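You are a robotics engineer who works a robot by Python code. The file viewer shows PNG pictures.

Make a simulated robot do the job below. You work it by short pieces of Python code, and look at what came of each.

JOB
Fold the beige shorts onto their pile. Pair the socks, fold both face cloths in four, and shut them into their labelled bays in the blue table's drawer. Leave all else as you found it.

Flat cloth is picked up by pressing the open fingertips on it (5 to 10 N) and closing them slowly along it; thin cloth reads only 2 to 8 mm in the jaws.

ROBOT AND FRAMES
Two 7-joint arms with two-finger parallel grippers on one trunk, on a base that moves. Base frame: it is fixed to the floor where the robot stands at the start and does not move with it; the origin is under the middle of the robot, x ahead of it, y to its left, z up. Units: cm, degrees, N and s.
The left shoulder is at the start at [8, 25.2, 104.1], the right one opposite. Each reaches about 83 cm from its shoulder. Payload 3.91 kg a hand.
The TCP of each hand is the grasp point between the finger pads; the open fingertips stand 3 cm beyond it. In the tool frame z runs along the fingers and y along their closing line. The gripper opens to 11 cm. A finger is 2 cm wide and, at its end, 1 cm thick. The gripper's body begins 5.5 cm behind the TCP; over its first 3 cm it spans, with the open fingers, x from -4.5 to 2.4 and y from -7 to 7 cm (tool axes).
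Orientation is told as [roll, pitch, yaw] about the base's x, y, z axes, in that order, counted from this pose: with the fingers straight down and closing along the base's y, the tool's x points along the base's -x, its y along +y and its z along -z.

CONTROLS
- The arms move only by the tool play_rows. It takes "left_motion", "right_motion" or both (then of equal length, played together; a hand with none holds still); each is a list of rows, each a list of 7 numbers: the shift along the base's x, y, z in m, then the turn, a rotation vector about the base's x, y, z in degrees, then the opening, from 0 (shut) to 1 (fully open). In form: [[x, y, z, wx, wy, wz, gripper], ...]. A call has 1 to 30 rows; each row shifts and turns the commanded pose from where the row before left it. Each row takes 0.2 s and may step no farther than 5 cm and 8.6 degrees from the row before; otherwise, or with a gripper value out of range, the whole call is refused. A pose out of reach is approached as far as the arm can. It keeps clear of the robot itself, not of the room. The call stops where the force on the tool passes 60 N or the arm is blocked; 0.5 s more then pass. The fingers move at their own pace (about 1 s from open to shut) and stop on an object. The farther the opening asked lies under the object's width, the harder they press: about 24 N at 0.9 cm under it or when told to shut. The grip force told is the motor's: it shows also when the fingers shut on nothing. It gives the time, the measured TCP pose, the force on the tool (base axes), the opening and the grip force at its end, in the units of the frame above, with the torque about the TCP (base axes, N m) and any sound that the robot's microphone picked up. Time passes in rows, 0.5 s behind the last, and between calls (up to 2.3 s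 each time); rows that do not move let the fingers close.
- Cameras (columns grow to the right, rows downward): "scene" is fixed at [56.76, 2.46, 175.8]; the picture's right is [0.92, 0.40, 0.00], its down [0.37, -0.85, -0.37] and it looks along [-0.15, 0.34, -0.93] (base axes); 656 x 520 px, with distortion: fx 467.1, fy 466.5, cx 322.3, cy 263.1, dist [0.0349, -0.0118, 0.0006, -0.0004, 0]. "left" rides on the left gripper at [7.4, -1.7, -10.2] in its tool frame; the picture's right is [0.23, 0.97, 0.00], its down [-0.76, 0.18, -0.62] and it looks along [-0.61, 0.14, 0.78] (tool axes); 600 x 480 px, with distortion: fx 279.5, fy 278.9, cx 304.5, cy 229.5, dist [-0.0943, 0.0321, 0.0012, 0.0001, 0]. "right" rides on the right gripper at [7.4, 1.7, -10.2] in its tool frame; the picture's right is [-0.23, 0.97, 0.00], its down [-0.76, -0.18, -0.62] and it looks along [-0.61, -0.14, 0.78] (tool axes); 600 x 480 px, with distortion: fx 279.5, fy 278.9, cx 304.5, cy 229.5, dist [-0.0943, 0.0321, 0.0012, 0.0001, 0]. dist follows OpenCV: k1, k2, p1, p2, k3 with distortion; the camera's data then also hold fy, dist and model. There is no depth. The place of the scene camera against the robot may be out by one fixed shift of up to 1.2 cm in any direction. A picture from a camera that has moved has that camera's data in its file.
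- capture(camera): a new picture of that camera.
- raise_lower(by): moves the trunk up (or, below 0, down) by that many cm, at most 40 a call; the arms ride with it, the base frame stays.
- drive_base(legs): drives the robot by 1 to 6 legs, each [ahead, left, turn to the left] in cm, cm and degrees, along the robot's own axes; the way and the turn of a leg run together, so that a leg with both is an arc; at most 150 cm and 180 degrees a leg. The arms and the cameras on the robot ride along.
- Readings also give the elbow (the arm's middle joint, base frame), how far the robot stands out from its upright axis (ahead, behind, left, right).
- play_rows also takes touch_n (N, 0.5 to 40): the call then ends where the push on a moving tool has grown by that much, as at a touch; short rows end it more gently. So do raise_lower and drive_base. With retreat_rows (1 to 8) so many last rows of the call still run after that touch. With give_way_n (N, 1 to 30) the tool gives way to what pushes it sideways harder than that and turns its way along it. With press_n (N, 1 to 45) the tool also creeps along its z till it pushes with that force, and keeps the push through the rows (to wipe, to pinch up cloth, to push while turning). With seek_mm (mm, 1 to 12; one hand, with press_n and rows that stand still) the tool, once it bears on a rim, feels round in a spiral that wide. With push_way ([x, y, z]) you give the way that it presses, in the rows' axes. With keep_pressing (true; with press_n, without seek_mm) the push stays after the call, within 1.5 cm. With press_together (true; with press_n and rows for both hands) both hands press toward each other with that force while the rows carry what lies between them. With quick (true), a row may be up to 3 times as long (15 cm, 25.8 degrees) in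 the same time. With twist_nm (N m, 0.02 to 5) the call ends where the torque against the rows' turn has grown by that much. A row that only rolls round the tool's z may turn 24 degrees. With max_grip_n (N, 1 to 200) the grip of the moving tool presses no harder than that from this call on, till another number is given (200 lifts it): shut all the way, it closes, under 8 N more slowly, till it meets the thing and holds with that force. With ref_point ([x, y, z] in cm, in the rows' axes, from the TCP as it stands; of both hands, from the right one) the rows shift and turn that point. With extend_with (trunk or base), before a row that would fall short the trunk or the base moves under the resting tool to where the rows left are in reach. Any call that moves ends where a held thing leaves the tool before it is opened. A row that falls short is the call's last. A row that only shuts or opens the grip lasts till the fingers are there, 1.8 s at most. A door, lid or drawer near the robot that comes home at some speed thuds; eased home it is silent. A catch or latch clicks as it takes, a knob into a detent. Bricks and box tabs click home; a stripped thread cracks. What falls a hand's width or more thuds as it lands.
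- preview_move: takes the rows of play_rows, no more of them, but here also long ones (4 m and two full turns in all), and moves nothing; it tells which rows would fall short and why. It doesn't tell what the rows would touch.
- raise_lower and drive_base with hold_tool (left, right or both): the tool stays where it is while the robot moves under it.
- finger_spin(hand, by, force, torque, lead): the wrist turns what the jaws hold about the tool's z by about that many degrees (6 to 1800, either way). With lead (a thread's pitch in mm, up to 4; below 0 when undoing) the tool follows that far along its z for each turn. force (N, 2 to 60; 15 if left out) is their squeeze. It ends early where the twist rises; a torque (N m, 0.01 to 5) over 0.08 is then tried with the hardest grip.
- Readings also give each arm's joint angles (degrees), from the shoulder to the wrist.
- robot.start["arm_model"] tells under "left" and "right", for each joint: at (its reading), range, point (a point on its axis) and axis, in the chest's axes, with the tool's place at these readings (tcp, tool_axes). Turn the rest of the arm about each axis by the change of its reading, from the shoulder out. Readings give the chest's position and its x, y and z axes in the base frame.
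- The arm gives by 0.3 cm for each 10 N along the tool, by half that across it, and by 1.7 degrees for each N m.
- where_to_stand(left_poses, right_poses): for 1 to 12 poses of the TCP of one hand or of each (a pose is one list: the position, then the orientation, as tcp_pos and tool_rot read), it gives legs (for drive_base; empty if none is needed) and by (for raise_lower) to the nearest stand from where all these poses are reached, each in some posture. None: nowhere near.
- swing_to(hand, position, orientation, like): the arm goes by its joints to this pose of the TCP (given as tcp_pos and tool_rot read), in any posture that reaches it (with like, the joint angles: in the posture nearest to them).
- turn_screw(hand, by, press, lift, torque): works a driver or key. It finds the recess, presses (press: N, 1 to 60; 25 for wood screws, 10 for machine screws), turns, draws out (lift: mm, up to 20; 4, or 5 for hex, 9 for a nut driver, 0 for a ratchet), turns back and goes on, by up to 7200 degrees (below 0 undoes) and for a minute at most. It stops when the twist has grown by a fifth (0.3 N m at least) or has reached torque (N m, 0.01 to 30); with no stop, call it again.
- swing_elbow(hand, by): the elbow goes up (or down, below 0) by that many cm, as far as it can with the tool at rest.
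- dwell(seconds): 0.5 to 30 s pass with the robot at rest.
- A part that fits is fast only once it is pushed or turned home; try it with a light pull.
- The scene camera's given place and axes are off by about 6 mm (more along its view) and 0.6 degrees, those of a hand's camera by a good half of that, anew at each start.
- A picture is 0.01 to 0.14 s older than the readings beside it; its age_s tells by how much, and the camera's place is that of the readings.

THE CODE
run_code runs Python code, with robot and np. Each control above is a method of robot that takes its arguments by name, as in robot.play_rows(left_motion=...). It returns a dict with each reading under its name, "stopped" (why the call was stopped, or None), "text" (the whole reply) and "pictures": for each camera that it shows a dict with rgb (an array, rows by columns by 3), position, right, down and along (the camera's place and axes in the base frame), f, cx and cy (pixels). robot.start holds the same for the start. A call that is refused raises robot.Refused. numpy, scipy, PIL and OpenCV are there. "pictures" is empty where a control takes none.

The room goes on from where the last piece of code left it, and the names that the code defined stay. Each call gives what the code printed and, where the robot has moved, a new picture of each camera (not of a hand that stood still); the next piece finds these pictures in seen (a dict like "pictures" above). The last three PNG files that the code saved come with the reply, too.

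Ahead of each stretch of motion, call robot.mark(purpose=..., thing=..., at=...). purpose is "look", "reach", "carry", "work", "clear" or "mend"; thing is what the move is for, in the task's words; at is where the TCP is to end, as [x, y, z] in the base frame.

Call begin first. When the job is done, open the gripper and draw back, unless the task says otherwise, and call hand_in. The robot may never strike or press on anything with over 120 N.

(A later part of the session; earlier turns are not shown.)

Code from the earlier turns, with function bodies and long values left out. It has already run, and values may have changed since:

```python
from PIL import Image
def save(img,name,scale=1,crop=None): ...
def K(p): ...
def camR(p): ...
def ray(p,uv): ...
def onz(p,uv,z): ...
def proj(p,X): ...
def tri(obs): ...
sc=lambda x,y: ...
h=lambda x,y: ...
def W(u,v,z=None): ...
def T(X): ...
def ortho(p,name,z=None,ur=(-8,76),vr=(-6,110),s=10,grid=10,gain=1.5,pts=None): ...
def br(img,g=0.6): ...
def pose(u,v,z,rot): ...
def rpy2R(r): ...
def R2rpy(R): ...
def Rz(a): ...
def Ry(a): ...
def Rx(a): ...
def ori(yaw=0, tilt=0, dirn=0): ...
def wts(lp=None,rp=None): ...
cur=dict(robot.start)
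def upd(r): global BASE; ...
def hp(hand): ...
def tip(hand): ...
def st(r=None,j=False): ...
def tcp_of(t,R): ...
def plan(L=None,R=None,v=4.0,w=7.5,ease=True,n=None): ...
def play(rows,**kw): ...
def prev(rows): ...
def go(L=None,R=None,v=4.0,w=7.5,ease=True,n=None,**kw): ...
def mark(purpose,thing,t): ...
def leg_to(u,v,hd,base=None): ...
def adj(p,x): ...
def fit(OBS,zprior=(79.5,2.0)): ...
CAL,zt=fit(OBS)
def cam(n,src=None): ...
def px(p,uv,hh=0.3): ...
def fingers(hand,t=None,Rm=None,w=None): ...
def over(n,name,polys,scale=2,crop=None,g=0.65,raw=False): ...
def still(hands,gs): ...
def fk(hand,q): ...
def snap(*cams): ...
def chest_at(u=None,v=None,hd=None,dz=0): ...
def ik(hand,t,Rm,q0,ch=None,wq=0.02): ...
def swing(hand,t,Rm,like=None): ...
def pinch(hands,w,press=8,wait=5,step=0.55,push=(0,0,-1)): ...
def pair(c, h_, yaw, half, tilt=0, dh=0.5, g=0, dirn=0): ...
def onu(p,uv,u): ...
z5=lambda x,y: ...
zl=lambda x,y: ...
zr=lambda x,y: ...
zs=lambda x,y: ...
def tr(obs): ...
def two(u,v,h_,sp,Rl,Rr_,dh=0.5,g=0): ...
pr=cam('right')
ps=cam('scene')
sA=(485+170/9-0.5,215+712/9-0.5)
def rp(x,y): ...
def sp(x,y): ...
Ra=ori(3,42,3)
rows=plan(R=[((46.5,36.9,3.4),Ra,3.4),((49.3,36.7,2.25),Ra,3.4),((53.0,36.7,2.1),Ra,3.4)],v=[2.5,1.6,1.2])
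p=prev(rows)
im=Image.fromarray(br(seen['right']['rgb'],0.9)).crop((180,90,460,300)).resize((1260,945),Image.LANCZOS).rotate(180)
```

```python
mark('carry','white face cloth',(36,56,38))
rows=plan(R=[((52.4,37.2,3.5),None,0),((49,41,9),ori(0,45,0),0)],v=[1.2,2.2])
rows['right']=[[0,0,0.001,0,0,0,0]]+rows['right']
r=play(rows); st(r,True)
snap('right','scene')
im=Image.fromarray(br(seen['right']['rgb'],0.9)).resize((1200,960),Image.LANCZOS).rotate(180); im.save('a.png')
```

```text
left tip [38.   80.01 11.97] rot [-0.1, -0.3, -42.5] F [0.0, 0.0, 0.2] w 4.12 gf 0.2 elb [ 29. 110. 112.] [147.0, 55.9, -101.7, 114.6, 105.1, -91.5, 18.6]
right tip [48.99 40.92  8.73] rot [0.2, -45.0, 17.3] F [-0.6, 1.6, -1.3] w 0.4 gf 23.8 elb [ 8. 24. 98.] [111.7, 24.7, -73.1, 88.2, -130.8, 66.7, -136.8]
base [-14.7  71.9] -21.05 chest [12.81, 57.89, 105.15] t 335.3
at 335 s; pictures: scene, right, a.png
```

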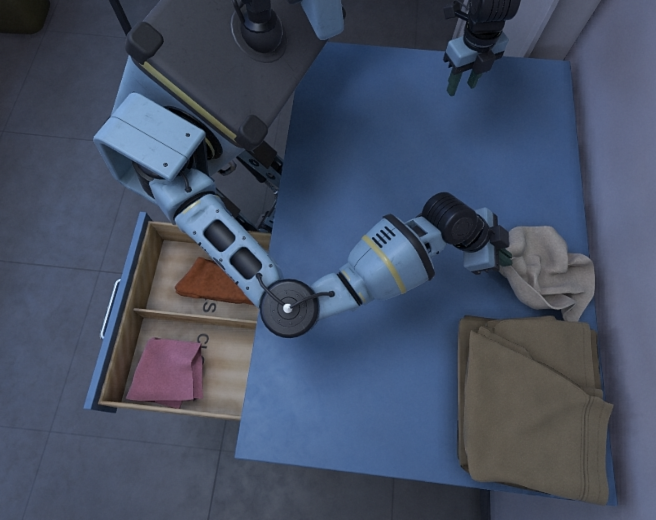

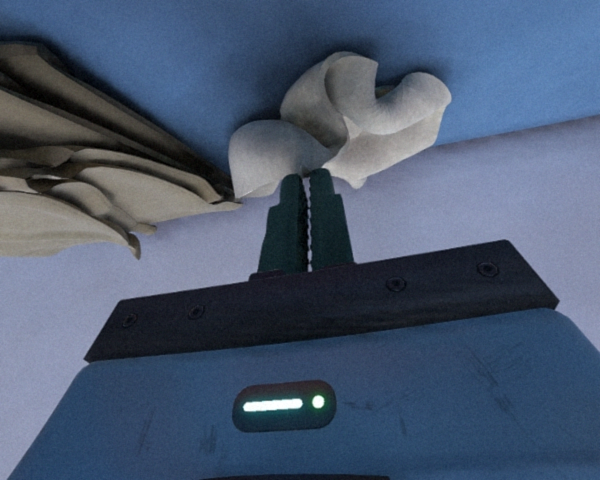

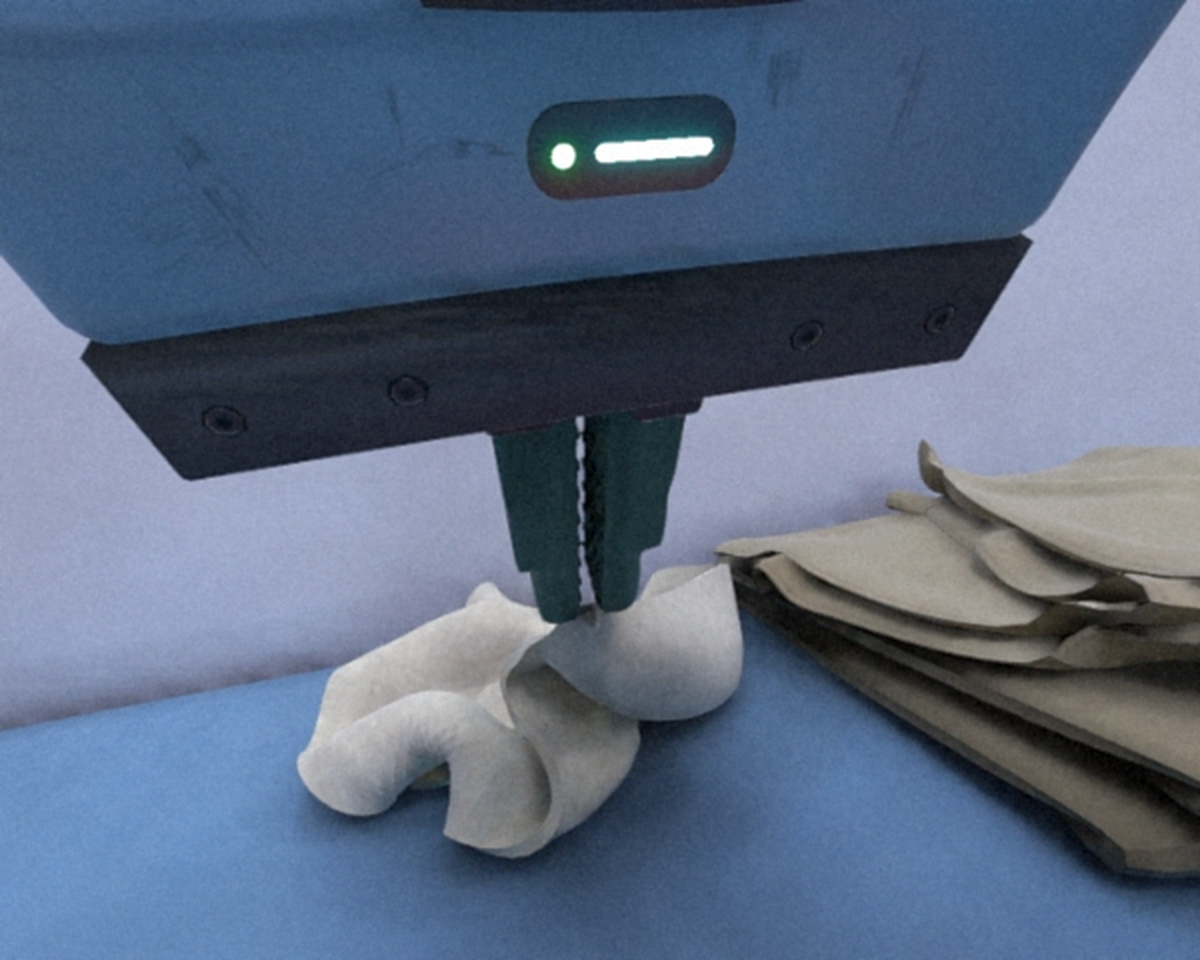

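```python
wp=[((46,47,19),ori(5,45,5),0),((43,56,31),ori(15,50,15),0),((42,62,40),ori(25,55,25),0)]
rows=plan(R=wp,v=3.5)
p=prev(rows)
print(ik('right',wp[-1][0],wp[-1][1],cur['right_joint angles']))
print(ik('right',(20,46,3),ori(35,45,35),cur['right_joint angles']))
print(ik('right',(20,46,3),ori(20,40,20),cur['right_joint angles']))
print(ik('right',(24,42,3),ori(30,35,30),cur['right_joint angles']))
```

```text
preview 13 rows: every row is in reach
(array([ 139.,    6.,  -58.,   84., -109.,   79., -147.]), 0.0, 0.0, array([ 13.,  33., 114.]), array([ 26.,  54., 132.]))
(array([ 101.,   64.,  -80.,  143., -124.,   51., -151.]), 0.0, 0.0, array([-12.,  13.,  98.]), array([ 7., 37., 98.]))
(array([ 102.,   56.,  -77.,  144., -129.,   69., -132.]), 1.0, 2.3, array([-7., 14., 97.]), array([  8.,  41., 100.]))
(array([ 105.,   58.,  -76.,  133., -112.,   63., -156.]), 0.0, 0.0, array([-8., 14., 98.]), array([ 13.,  36., 101.]))
at 335 s; pictures: scene
```

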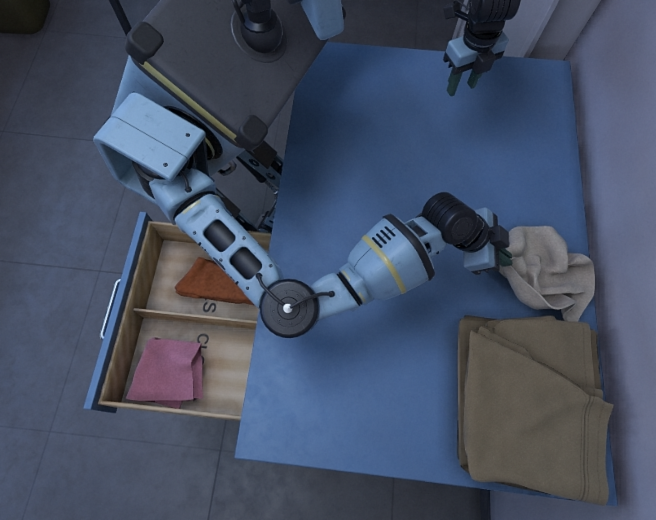

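```python
wp=[((46.5,47,19),ori(5,45,5),0),((45,54,31),ori(15,50,15),0),((45,58,40),ori(25,55,25),0)]
rows=plan(R=wp,v=3.5)
p=prev(rows)
if 'every row' in p['text']:
    mark('carry','white face cloth',wp[-1][0])
    r=play(rows); st(r,True)
    snap('left','right','scene'); P10=dict(seen)
    Image.fromarray(br(seen['left']['rgb'],0.9)).resize((1200,960),Image.LANCZOS).rotate(180).save('a.png')
    save(br(seen['scene']['rgb'],0.8),'b.png',4,(380,20,656,300))
```

```text
preview 12 rows: every row is in reach
left tip [38.01 80.   11.96] rot [-0.1, -0.3, -42.5] F [0.0, 0.2, 0.0] w 4.12 gf 0.0 elb [ 29. 110. 112.] [146.8, 55.9, -101.8, 114.7, 104.9, -91.3, 18.6]
right tip [45.07 58.02 39.98] rot [-0.5, -54.9, 42.8] F [-1.0, 0.6, -1.4] w 0.3 gf 23.3 elb [ 13.  32. 114.] [137.3, 8.1, -57.1, 78.1, -107.4, 77.1, -155.0]
base [-14.7  71.9] -21.05 chest [12.8, 57.88, 105.25] t 338.4
at 339 s; pictures: scene, right, a.png, b.png
```

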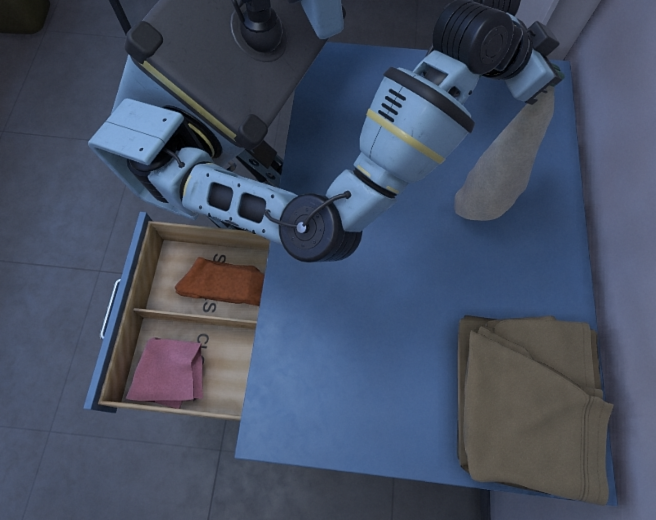

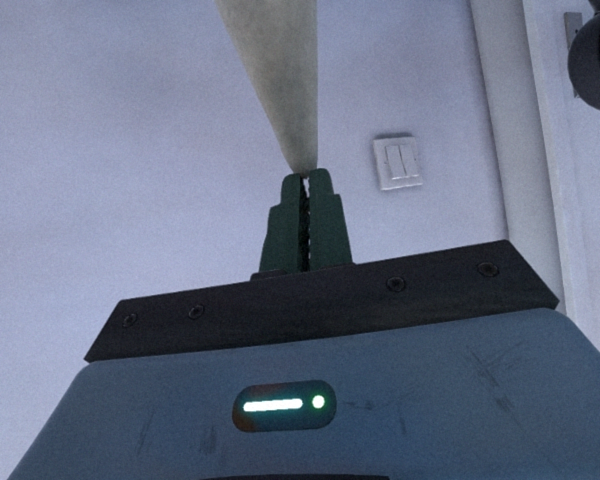

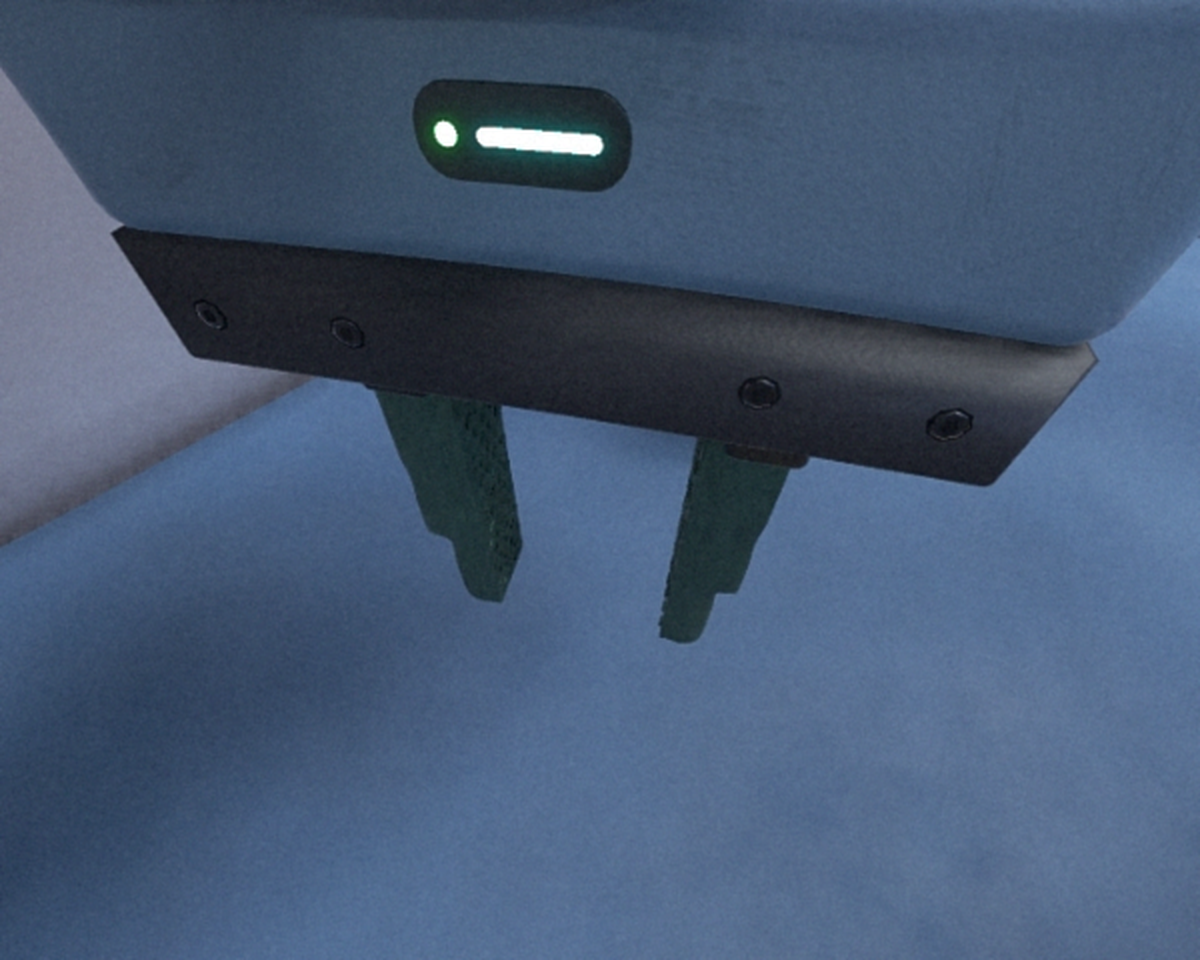

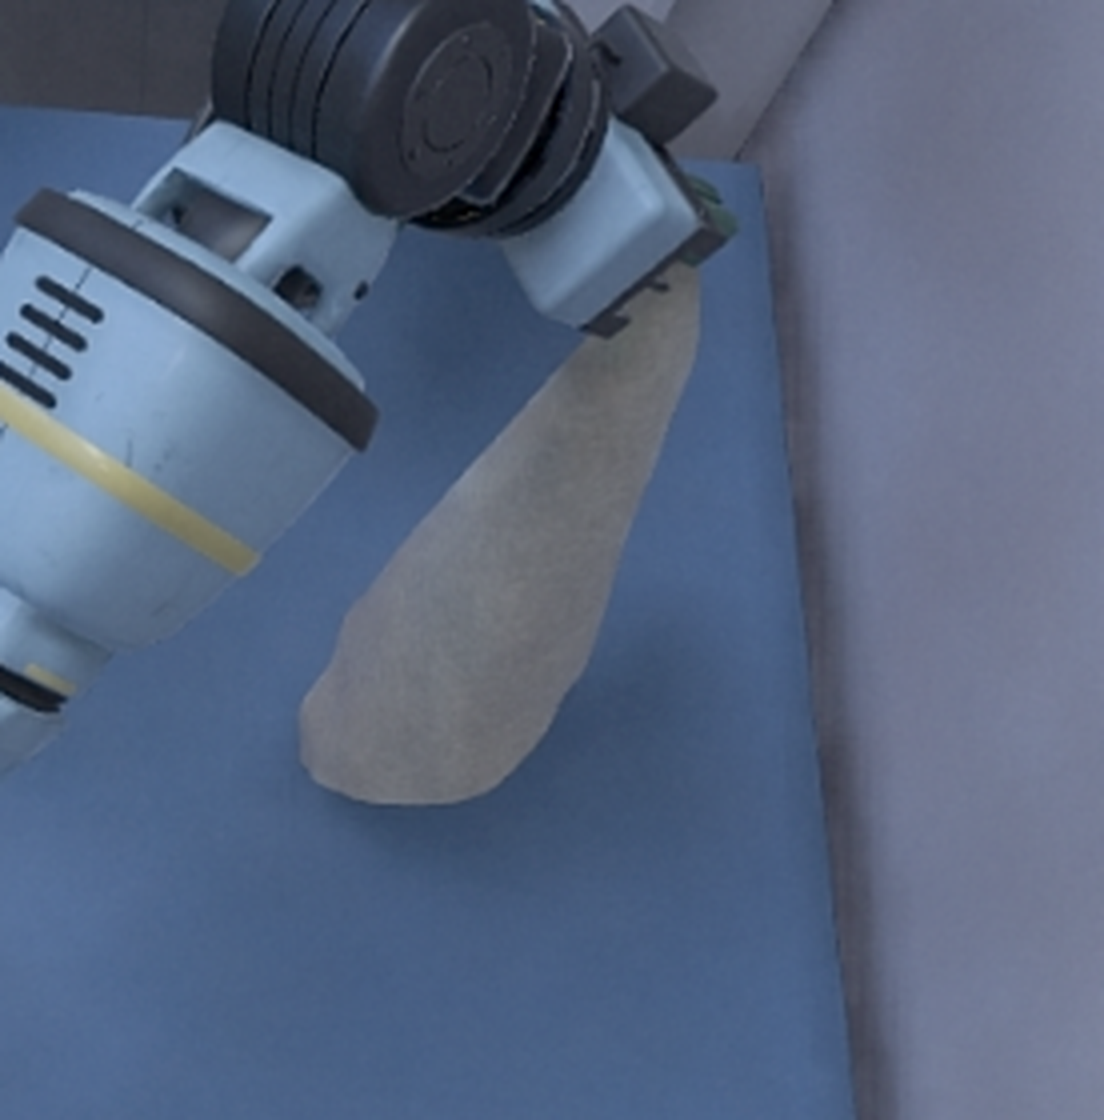

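```python
Rl=ori(-72,52,-72)
rows=plan(L=[((41,76,21),Rl,5)],v=3.5)
p=prev(rows)
print(ik('left',(41,76,21),Rl,cur['left_joint angles']))
if 'every row' in p['text']:
    mark('reach','white face cloth second corner',(44,63,17))
    r=play(rows); st(r,True)
    snap('left','right','scene'); P11=dict(seen)
    Image.fromarray(br(seen['left']['rgb'],0.9)).resize((1500,1200),Image.LANCZOS).rotate(180).save('a.png')
```

```text
preview 9 rows: every row is in reach
(array([145.,  78., -94., 124., 108., -50.,  -6.]), 0.0, 0.0, array([ 21., 119., 107.]), array([ 36.,  92., 114.]))
left tip [41.   76.05 21.09] rot [0.0, -51.8, -54.5] F [0.2, 0.3, 0.1] w 5.12 gf 0.1 elb [ 22. 119. 107.] [139.8, 78.2, -88.5, 123.5, 106.9, -51.0, -5.3]
right tip [45.1  58.04 39.98] rot [-0.5, -54.9, 42.8] F [-1.2, 0.9, -0.9] w 0.3 gf 22.8 elb [ 13.  32. 114.] [137.3, 8.1, -57.1, 78.1, -107.4, 77.1, -155.0]
base [-14.7  71.9] -21.05 chest [12.79, 57.89, 105.25] t 343.3
at 343 s; pictures: scene, left, a.png
```

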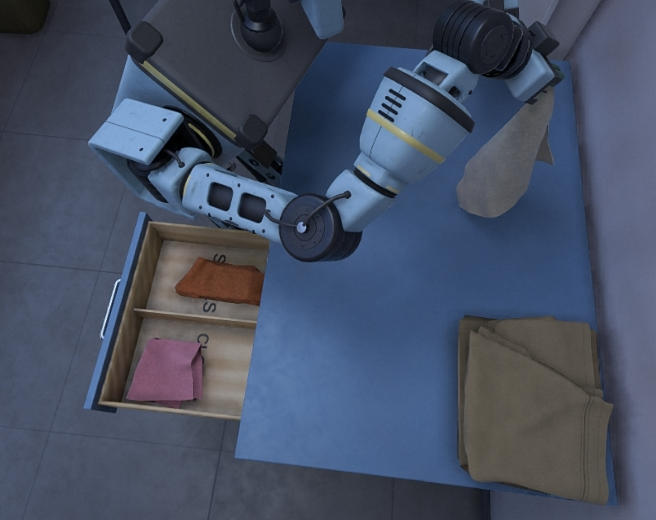

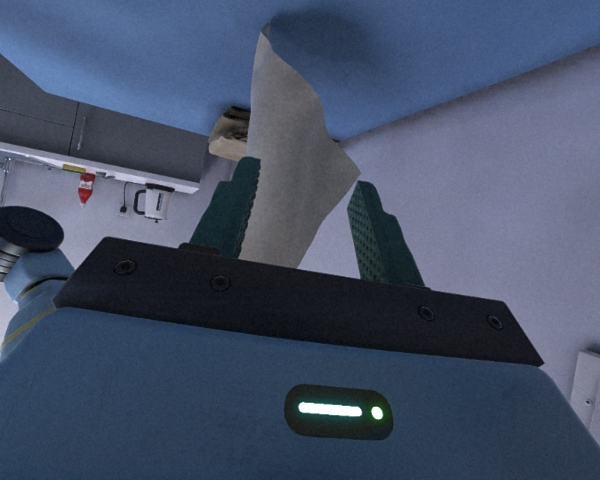

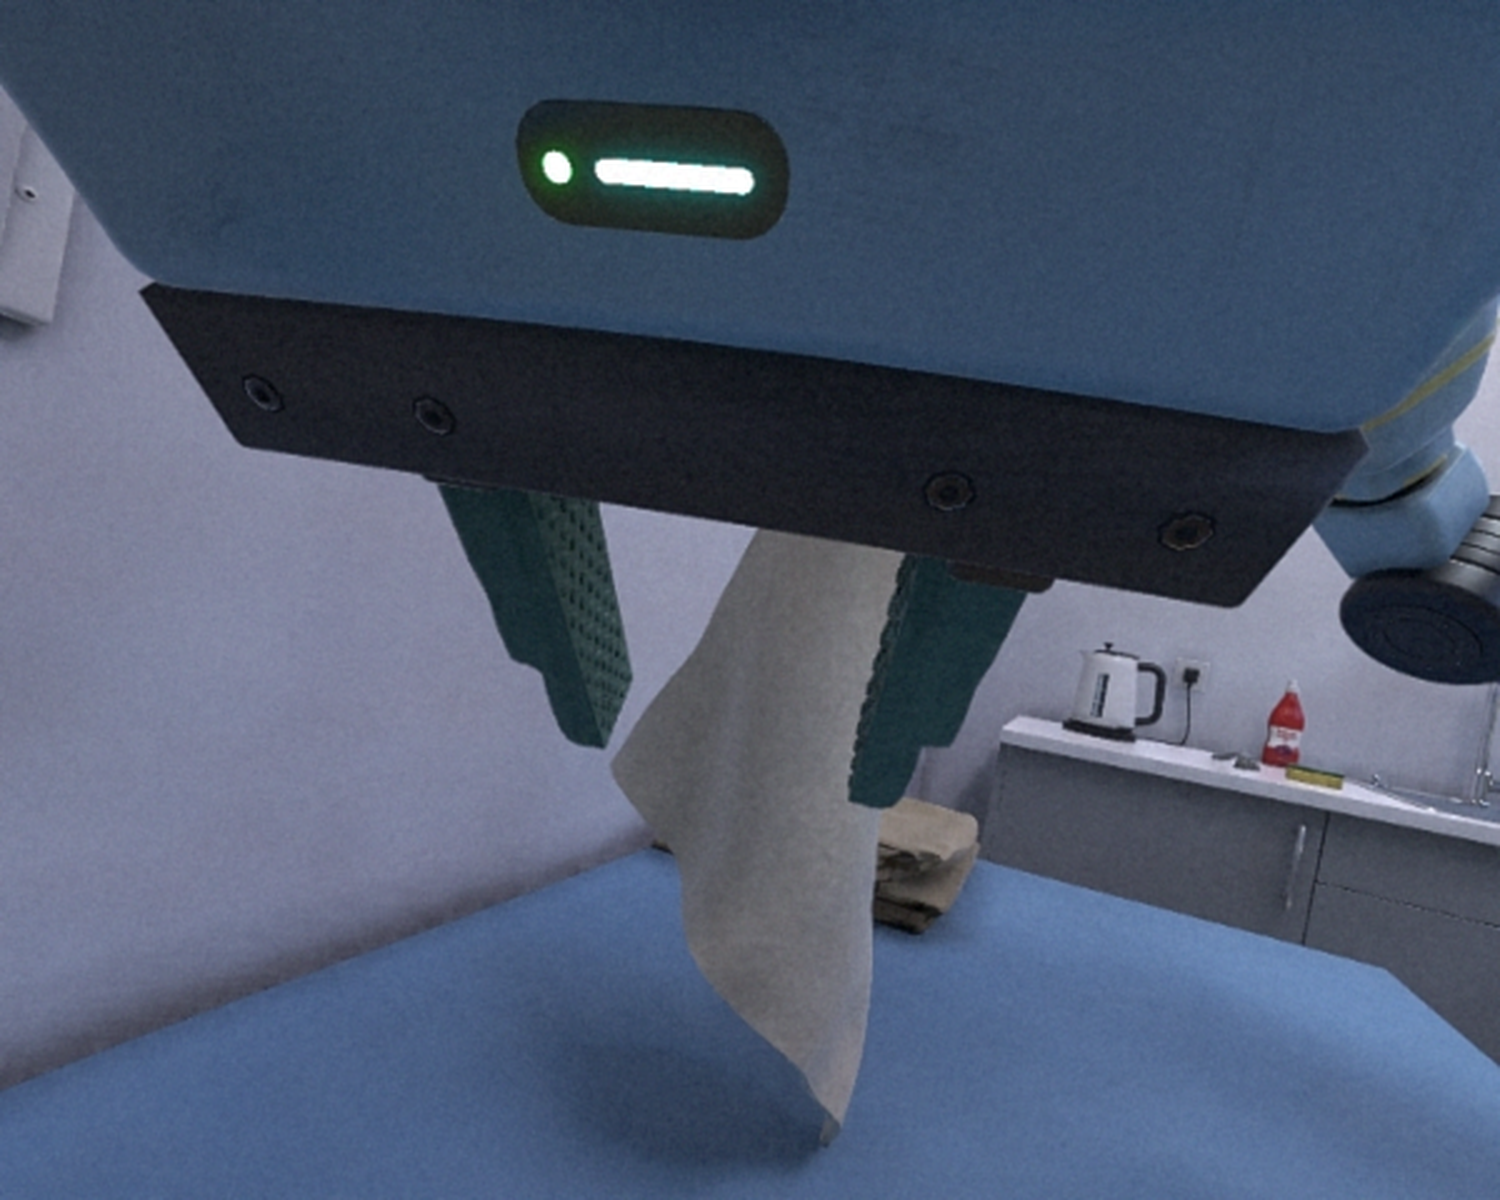

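```python
snap('left','right','scene'); P12=dict(seen)
print(cur['clock'], seen['left'].get('age_s'), seen['scene'].get('age_s'))
Image.fromarray(br(seen['left']['rgb'],0.75)).crop((200,0,420,290)).resize((880,1160),Image.LANCZOS).rotate(180).save('a.png')
save(br(seen['scene']['rgb'],0.7),'b.png',7,(440,70,590,230))
Image.fromarray(br(seen['right']['rgb'],0.75)).rotate(180).save('c.png')
```

```text
343.3 0.047 0.036
at 344 s; pictures: a.png, b.png, c.png
```

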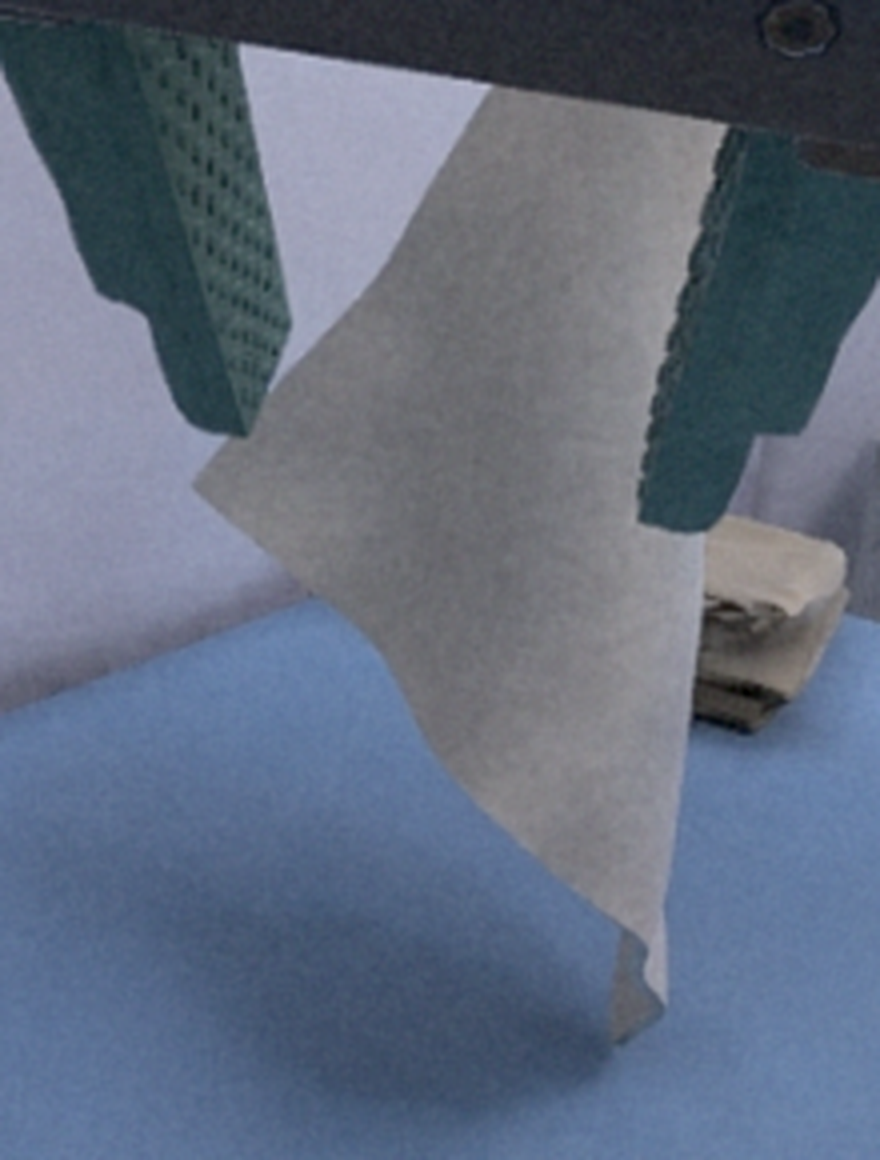

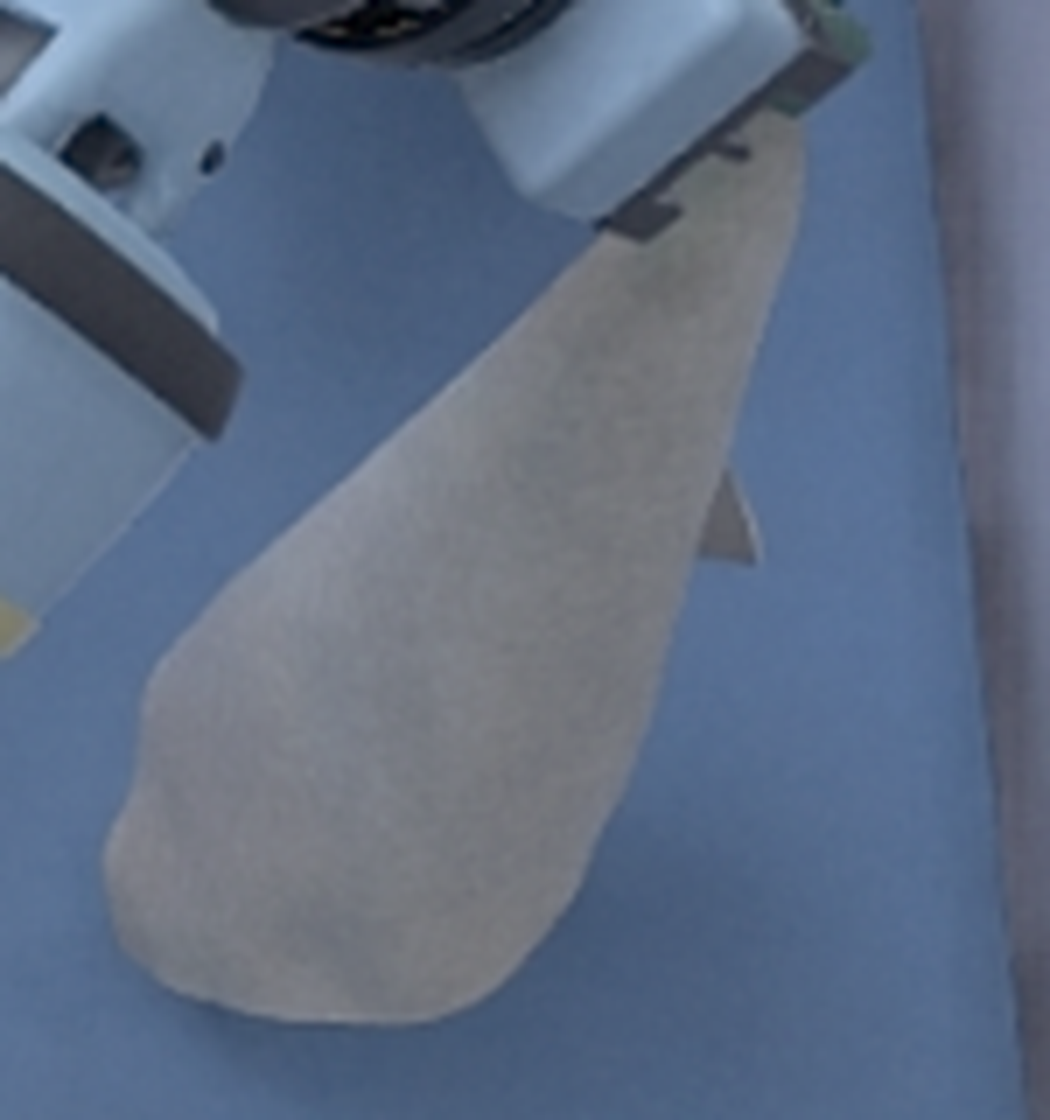

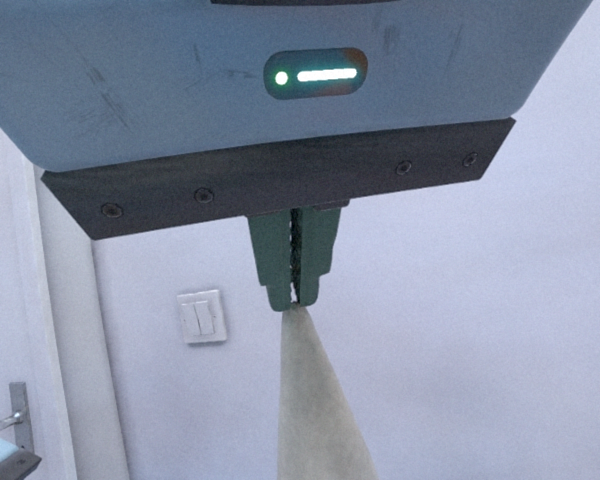

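```python
print(tr([(cam('left',P12),(371.5,168.5)),(cam('scene',P12),(548,150.7))]))
print(tr([(cam('left',P11),(360,172.5)),(cam('scene',P11),(553,165))]))
q=cur['right_joint angles']
for t_ in [(38,58,40),(32,56,40)]:
  for d,tl in [(45,55),(60,55),(45,75),(60,75),(75,75),(60,90),(80,90)]:
    print(t_,d,tl,ik('right',t_,ori(d,tl,d),q))
q=cur['left_joint angles']
for d,tl in [(-90,50),(-110,50),(-130,50),(-110,70),(-130,35)]:
    print(d,tl,ik('left',(41,64,16),ori(d,tl,d),q))
```

```text
(array([55.1, 63.3, 14.7]), [0.19, 0.19])
(array([55.9, 60. , 14.7]), [0.21, 0.21])
(38, 58, 40) 45 55 (array([ 132.,   15.,  -50.,   88.,  -92.,   78., -170.]), 0.0, 0.1, array([ 11.,  28., 111.]), array([ 25.,  45., 132.]))
(38, 58, 40) 60 55 (array([ 128.,   14.,  -44.,   88.,  -90.,   80., -172.]), 1.8, 10.9, array([ 12.,  28., 109.]), array([ 25.,  44., 132.]))
(38, 58, 40) 45 75 (array([ 123.,   24.,  -51.,  102.,  -99.,   55., -165.]), 0.0, 0.1, array([  9.,  24., 106.]), array([ 23.,  43., 125.]))
(38, 58, 40) 60 75 (array([ 122.,   23.,  -49.,  100.,  -90.,   55., -172.]), 1.3, 9.4, array([  9.,  24., 105.]), array([ 24.,  42., 125.]))
(38, 58, 40) 75 75 (array([ 115.,   16.,  -38.,   98.,  -90.,   64., -172.]), 3.2, 21.7, array([ 11.,  27., 102.]), array([ 25.,  41., 125.]))
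(38, 58, 40) 60 90 (array([ 121.,   30.,  -59.,  105.,  -90.,   29., -172.]), 1.1, 8.3, array([  6.,  21., 104.]), array([ 24.,  41., 119.]))
(38, 58, 40) 80 90 (array([ 109.,   19.,  -40.,  103.,  -90.,   47., -172.]), 3.5, 25.0, array([10., 25., 98.]), array([ 25.,  41., 120.]))
(32, 56, 40) 45 55 (array([ 130.,   22.,  -45.,  101.,  -89.,   82., -163.]), 0.0, 0.0, array([  9.,  24., 110.]), array([ 19.,  43., 132.]))
(32, 56, 40) 60 55 (array([ 122.,   13.,  -32.,   96.,  -90.,   93., -172.]), 1.1, 5.9, array([ 12.,  28., 106.]), array([ 21.,  41., 132.]))
(32, 56, 40) 45 75 (array([ 118.,   28.,  -41.,  114., -100.,   63., -160.]), 0.0, 0.0, array([  7.,  22., 103.]), array([ 17.,  41., 125.]))
(32, 56, 40) 60 75 (array([ 113.,   23.,  -34.,  108.,  -90.,   67., -172.]), 0.9, 5.7, array([  9.,  23., 101.]), array([ 20.,  39., 125.]))
(32, 56, 40) 75 75 (array([ 108.,   10.,  -21.,  104.,  -90.,   83., -172.]), 2.8, 16.7, array([12., 29., 98.]), array([ 21.,  38., 126.]))
(32, 56, 40) 60 90 (array([ 111.,   33.,  -44.,  115.,  -90.,   40., -172.]), 0.8, 5.7, array([  5.,  20., 100.]), array([ 19.,  38., 120.]))
(32, 56, 40) 80 90 (array([  99.,   10.,  -19.,  109.,  -90.,   71., -172.]), 3.2, 20.5, array([11., 30., 93.]), array([ 21.,  37., 121.]))
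-90 50 (array([130.,  57., -89., 110., 112., -47., -21.]), 0.0, 0.0, array([ 30., 110., 107.]), array([ 41.,  81., 110.]))
-110 50 (array([124.,  51., -81.,  96., 127., -64., -49.]), 0.0, 0.0, array([ 32., 106., 105.]), array([ 47.,  80., 110.]))
-130 50 (array([122.,  41., -77.,  80., 133., -83., -69.]), 0.0, 0.1, array([ 34., 101., 104.]), array([ 52.,  77., 110.]))
-110 70 (array([107.,  54., -69.,  96., 140., -56., -65.]), 0.0, 0.1, array([ 30., 108.,  99.]), array([ 48.,  83., 103.]))
-130 35 (array([130.,  39., -84.,  83., 125., -85., -63.]), 0.0, 0.1, array([ 34., 100., 108.]), array([ 49.,  74., 114.]))
at 344 s; pictures: none, as the robot has not moved
```

```python
Rl=ori(-128,52,-128); Rr=ori(44,58,44)
rows=plan(L=[((43.5,74,20),ori(-100,52,-100),5.5),((46,70.5,18),Rl,5.5)],R=[((38.5,57,40),ori(35,56,35),0),((32,56,38),Rr,0)],v=1.3,w=6)
p=prev(rows)
if 'every row' in p['text']:
    mark('reach','white face cloth second corner',(40,63,12))
    r=play(rows); st(r,True)
    snap('left','scene'); P13=dict(seen)
    Image.fromarray(br(seen['left']['rgb'],0.8)).resize((1200,960),Image.LANCZOS).rotate(180).save('a.png')
    save(br(seen['scene']['rgb'],0.75),'b.png',4,(340,20,620,280))
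```

```text
preview 12 rows: every row is in reach
left tip [45.95 70.49 17.92] rot [-0.2, -52.2, -110.5] F [0.6, 0.3, 0.0] w 5.42 gf 0.0 elb [ 33. 103. 106.] [128.7, 45.1, -86.0, 68.6, 142.4, -90.1, -79.2]
right tip [32.   56.02 37.91] rot [0.2, -57.8, 61.3] F [-1.4, -0.2, -0.2] w 0.25 gf 22.2 elb [  8.  23. 108.] [127.3, 24.6, -46.3, 106.0, -92.1, 77.6, -160.7]
base [-14.7  71.9] -21.05 chest [12.84, 57.9, 105.05] t 347.0
at 347 s; pictures: scene, right, left, a.png, b.png
```

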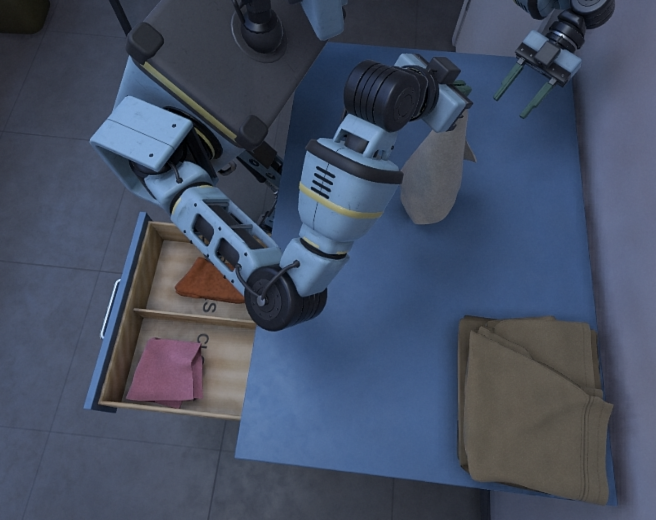

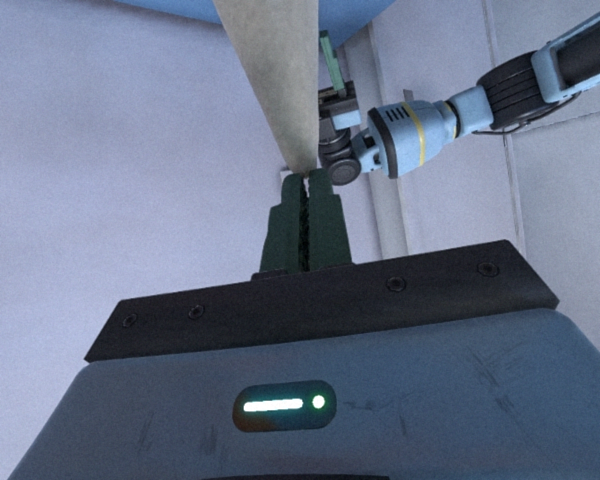

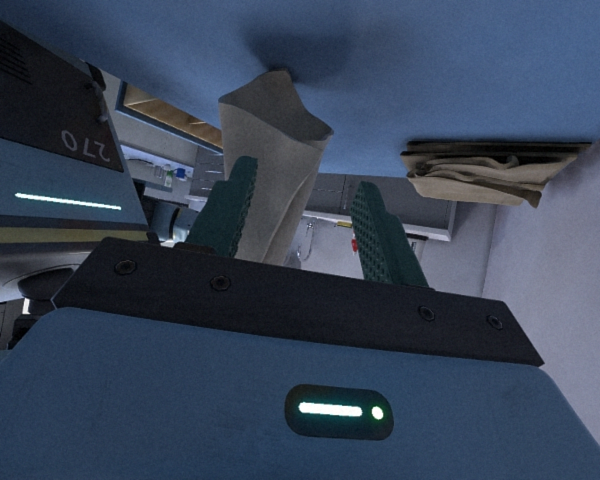

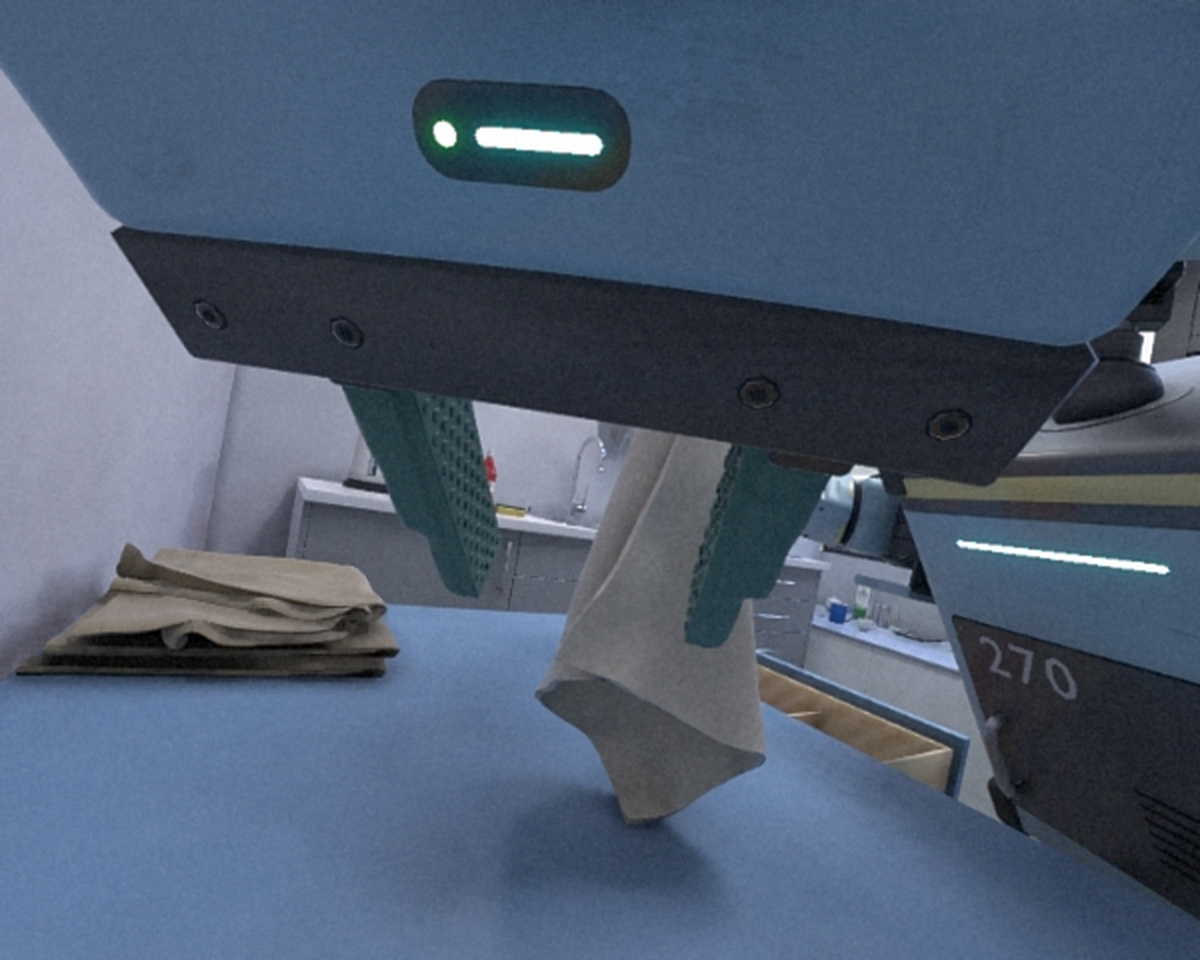

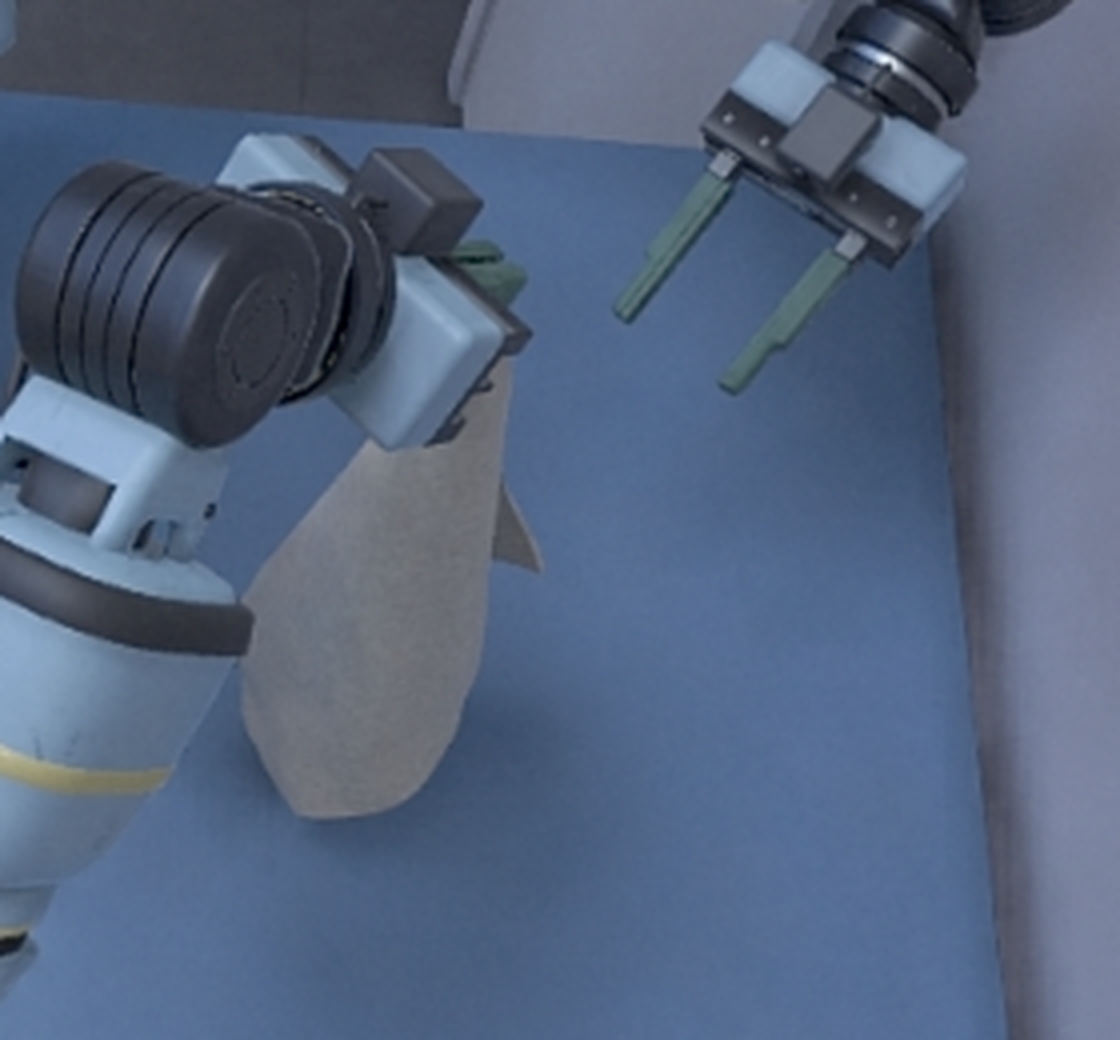

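```python
snap('left','scene'); P14=dict(seen)
Image.fromarray(br(seen['left']['rgb'],0.7)).crop((200,50,360,280)).resize((800,1150),Image.LANCZOS).rotate(180).save('a.png')
Image.fromarray(br(P13['left']['rgb'],0.7)).crop((200,50,360,280)).resize((800,1150),Image.LANCZOS).rotate(180).save('c.png')
save(br(seen['scene']['rgb'],0.7),'b.png',8,(390,100,510,235))
```

```text
at 349 s; pictures: a.png, c.png, b.png
```

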